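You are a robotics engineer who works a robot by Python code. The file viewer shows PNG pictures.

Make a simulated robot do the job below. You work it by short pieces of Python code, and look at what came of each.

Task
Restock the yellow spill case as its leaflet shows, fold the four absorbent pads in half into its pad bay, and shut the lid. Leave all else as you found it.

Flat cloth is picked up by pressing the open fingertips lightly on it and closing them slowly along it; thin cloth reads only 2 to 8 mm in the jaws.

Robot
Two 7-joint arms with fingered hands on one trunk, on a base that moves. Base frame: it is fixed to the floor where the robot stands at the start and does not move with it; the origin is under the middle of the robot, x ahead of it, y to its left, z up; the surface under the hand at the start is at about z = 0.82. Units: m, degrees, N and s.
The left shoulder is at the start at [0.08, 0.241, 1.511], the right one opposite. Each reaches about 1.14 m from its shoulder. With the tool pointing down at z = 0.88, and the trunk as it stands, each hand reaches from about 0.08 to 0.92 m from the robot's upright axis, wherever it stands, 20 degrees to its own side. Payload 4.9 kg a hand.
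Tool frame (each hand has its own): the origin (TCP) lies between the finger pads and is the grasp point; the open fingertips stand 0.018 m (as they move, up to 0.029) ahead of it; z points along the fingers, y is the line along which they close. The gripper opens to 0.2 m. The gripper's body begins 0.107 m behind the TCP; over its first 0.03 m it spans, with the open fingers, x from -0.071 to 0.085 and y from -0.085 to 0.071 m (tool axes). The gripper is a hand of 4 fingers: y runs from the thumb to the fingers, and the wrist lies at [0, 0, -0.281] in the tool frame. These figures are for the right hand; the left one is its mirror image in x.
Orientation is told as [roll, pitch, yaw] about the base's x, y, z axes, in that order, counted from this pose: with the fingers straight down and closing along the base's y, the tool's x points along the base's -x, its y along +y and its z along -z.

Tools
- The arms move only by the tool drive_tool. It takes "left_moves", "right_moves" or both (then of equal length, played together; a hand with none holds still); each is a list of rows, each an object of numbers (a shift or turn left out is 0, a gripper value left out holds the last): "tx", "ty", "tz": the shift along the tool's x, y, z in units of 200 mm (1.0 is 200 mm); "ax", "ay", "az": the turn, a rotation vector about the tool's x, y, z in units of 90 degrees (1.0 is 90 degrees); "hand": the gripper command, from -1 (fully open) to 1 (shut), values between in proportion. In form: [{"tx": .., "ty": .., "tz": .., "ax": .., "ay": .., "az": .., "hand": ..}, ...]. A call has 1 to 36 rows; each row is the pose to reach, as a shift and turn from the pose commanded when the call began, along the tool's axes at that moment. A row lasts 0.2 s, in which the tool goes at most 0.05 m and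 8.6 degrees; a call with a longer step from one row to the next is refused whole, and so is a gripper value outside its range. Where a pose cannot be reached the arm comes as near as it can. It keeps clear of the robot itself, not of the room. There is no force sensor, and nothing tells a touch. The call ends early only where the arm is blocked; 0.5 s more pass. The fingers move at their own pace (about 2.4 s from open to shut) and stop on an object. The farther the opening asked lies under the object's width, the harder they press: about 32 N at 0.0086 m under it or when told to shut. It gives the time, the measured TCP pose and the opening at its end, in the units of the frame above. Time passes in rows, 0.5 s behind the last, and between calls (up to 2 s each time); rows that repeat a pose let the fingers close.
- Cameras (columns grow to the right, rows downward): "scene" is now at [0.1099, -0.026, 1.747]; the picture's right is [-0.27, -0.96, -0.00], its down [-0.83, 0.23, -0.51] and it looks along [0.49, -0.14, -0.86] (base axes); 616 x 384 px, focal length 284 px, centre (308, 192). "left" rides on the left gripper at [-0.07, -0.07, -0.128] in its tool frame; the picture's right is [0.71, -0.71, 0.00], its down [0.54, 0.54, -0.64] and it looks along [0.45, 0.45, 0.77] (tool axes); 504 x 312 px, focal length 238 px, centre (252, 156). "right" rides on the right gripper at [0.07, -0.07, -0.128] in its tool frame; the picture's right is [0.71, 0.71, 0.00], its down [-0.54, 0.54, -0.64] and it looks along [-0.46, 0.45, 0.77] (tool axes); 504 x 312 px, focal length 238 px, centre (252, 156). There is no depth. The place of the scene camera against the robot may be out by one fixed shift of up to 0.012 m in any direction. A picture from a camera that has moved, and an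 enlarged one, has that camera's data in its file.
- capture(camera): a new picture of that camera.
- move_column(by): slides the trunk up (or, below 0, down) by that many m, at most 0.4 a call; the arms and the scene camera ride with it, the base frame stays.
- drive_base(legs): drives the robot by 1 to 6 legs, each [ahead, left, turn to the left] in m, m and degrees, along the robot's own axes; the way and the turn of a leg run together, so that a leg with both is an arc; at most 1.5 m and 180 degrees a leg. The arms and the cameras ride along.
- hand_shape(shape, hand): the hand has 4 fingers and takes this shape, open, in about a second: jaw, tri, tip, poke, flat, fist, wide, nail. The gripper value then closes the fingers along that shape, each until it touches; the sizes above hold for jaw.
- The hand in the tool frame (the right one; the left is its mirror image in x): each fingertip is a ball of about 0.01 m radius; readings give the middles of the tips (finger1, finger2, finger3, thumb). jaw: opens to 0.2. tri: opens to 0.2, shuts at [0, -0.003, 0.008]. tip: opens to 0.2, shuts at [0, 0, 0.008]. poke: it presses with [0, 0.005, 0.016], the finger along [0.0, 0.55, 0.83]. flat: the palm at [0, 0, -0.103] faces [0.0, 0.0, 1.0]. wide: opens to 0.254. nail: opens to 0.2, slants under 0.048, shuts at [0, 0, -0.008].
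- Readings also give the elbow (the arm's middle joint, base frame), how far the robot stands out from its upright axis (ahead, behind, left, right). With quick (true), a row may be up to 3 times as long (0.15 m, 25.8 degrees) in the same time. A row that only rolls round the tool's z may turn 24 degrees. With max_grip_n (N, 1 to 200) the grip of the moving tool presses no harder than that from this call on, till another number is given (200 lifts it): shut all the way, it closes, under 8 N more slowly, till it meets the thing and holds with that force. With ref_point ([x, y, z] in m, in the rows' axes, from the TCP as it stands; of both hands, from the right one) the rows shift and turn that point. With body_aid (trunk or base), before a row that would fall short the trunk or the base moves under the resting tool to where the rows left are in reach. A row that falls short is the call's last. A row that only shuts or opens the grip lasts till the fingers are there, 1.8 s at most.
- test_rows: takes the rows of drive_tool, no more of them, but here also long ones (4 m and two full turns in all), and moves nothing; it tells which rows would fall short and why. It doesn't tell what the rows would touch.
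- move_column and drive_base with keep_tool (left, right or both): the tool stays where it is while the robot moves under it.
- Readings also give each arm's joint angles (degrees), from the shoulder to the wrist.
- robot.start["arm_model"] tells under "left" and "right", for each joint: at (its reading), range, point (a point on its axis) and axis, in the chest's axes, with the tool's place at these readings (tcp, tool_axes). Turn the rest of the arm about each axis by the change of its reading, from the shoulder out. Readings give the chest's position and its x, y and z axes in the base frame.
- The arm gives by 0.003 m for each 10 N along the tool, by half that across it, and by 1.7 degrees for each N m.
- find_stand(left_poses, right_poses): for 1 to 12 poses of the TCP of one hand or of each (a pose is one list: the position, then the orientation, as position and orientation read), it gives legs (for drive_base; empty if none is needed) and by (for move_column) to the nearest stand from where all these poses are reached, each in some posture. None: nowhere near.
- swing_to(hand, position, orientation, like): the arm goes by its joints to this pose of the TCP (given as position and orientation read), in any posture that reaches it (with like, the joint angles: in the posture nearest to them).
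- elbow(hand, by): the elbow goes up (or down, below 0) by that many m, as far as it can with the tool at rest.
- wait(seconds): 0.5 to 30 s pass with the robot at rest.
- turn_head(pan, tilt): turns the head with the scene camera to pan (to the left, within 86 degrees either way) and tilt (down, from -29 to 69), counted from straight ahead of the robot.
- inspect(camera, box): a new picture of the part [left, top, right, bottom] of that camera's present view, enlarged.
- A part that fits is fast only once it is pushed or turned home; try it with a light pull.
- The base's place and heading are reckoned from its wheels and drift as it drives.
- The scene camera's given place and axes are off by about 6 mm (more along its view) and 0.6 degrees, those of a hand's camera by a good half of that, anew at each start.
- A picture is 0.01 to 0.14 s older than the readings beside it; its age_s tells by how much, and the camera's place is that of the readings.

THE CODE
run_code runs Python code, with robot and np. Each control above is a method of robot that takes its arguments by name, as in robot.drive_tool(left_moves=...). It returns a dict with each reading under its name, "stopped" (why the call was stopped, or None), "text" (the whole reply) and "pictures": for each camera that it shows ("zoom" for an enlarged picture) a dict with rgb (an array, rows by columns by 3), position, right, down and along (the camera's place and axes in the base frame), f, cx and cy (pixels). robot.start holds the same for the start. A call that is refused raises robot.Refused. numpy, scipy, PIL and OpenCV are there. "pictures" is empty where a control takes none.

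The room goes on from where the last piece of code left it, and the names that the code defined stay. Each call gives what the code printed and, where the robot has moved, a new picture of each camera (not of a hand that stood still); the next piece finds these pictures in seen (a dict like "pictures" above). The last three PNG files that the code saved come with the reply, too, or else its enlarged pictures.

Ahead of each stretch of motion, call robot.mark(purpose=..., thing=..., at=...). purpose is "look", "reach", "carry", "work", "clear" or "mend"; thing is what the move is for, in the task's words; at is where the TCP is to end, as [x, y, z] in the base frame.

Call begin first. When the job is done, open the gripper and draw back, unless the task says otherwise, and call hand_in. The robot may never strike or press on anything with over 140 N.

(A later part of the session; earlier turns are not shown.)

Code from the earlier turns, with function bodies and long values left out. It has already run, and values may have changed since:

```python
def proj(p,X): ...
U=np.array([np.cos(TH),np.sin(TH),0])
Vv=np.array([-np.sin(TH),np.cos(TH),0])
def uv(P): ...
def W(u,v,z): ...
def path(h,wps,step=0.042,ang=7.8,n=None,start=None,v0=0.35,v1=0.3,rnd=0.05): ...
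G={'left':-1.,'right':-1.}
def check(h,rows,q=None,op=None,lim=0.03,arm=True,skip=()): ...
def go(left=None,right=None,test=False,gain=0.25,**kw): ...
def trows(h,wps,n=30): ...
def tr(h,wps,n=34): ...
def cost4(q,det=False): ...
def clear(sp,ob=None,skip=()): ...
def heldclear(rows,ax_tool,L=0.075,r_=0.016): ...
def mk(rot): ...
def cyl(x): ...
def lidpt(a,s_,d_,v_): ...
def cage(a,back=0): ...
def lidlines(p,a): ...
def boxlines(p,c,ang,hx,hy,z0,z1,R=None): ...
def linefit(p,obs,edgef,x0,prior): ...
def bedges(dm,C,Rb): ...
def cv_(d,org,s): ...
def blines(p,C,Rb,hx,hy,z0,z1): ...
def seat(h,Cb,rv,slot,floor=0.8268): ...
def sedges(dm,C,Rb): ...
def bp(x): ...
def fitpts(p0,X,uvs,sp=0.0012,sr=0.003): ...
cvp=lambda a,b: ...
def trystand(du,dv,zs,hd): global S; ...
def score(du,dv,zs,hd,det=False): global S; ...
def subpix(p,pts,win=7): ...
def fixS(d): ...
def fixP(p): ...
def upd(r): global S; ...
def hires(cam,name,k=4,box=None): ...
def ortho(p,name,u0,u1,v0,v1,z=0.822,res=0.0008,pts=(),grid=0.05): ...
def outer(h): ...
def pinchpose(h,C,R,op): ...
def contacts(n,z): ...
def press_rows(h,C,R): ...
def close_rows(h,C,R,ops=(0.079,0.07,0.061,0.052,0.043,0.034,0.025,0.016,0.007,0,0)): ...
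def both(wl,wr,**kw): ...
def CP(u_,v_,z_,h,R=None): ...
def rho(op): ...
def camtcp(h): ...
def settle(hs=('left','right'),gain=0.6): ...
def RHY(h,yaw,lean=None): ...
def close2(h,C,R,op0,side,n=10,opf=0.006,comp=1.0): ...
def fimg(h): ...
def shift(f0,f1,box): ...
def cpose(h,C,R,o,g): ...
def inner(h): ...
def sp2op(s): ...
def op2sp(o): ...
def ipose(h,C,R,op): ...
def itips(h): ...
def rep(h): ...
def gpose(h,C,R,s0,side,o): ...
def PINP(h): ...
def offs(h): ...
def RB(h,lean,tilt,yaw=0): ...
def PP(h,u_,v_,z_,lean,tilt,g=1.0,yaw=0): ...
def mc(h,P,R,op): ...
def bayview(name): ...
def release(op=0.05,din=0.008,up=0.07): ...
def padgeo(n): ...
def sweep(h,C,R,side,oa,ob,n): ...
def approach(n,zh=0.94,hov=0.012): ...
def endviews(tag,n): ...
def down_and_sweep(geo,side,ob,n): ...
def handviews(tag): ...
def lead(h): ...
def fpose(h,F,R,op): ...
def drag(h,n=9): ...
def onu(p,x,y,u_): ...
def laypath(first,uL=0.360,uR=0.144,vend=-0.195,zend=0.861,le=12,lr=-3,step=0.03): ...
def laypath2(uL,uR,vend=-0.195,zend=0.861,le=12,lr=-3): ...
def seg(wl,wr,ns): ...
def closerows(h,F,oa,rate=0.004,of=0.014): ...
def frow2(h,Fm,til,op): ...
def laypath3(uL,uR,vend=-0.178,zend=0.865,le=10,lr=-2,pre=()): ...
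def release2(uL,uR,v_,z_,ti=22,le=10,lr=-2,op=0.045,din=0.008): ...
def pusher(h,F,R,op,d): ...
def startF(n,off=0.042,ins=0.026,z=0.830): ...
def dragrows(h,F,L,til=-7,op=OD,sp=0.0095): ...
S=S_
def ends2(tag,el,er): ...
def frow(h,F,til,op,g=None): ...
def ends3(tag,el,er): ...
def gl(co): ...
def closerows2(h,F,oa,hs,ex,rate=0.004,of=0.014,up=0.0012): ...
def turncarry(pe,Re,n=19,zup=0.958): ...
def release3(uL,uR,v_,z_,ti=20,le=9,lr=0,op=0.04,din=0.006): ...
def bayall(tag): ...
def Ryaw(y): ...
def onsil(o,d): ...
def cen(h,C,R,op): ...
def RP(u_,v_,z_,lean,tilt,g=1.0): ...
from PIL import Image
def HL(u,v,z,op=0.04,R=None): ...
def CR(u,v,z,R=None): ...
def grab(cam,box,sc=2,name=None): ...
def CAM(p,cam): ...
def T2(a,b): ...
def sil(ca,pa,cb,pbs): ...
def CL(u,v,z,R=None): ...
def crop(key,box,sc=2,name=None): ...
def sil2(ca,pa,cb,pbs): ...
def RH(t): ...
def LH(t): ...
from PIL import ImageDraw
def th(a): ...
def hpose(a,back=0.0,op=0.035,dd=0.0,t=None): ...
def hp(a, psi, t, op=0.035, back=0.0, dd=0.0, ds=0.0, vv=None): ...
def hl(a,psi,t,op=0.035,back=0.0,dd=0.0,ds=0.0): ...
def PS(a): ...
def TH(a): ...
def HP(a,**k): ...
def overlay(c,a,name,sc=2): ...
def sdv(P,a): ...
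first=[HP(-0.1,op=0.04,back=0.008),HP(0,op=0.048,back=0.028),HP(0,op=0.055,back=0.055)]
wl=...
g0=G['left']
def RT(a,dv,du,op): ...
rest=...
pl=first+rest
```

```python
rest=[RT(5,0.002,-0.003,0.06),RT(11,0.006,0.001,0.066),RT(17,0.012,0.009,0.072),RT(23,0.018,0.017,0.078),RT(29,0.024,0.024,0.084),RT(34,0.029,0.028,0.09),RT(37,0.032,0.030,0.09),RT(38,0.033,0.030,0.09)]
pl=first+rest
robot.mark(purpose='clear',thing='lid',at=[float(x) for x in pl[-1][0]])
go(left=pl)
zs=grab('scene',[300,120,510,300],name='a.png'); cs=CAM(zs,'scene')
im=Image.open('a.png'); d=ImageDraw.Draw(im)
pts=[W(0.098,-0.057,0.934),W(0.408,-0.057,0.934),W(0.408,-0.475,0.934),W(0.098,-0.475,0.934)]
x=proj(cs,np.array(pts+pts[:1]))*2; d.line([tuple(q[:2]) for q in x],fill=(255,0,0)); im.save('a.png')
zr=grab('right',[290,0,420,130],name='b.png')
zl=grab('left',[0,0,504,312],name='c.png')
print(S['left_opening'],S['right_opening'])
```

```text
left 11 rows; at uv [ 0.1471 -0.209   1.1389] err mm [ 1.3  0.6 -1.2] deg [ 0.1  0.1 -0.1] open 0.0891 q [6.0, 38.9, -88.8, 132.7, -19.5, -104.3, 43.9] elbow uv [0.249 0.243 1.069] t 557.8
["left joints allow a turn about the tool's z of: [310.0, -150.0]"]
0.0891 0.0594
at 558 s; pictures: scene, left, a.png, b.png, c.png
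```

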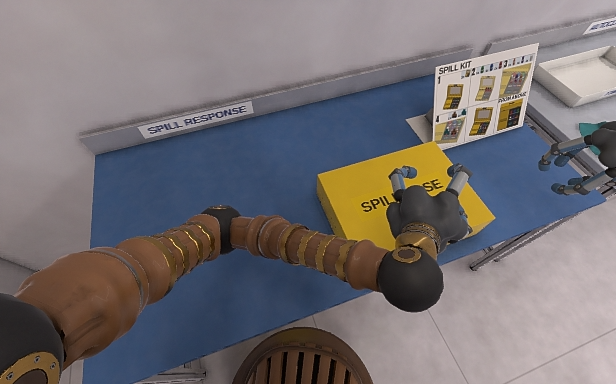

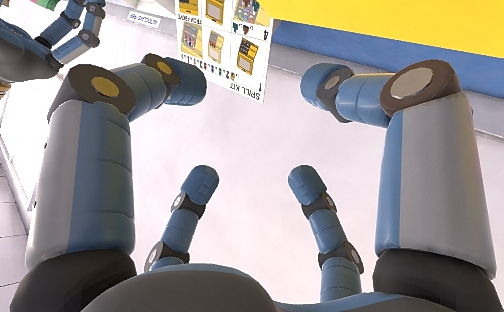

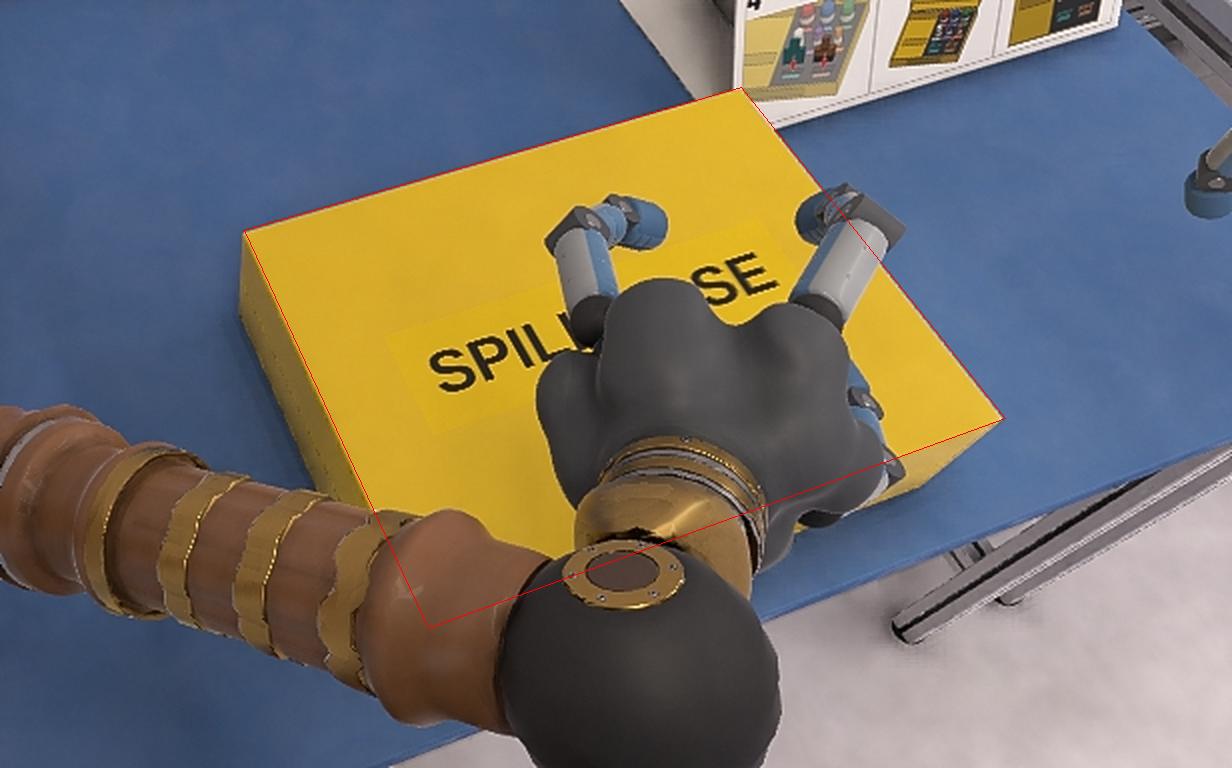

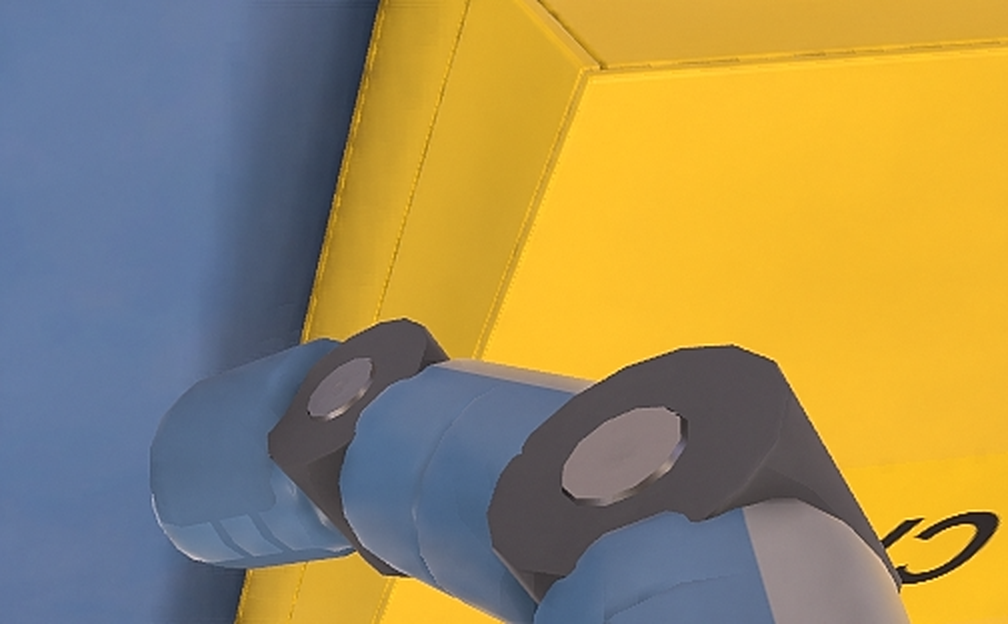

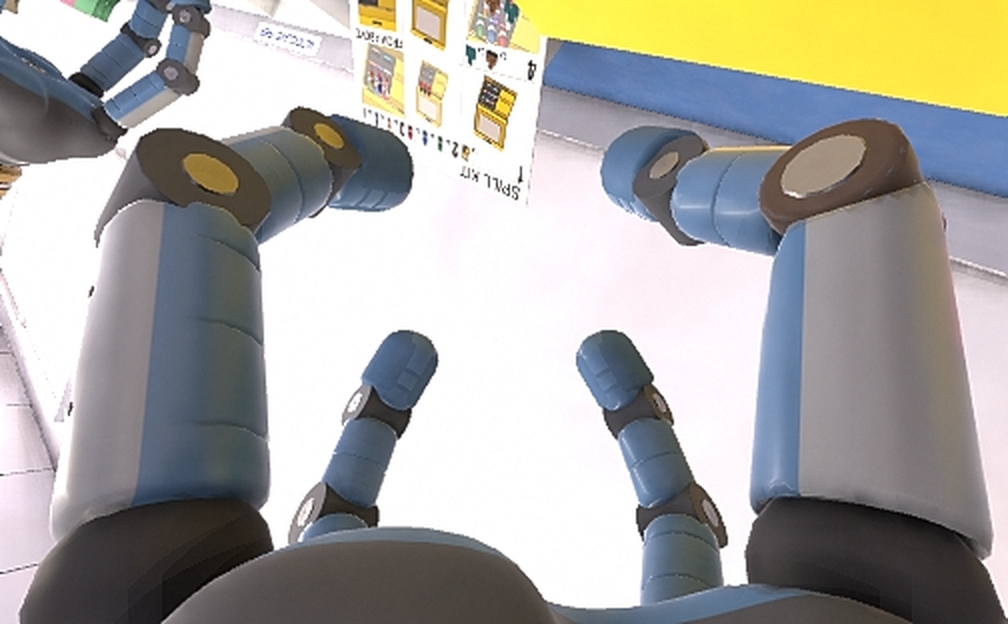

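Request:
hand_in()

```text
Handed in.
```

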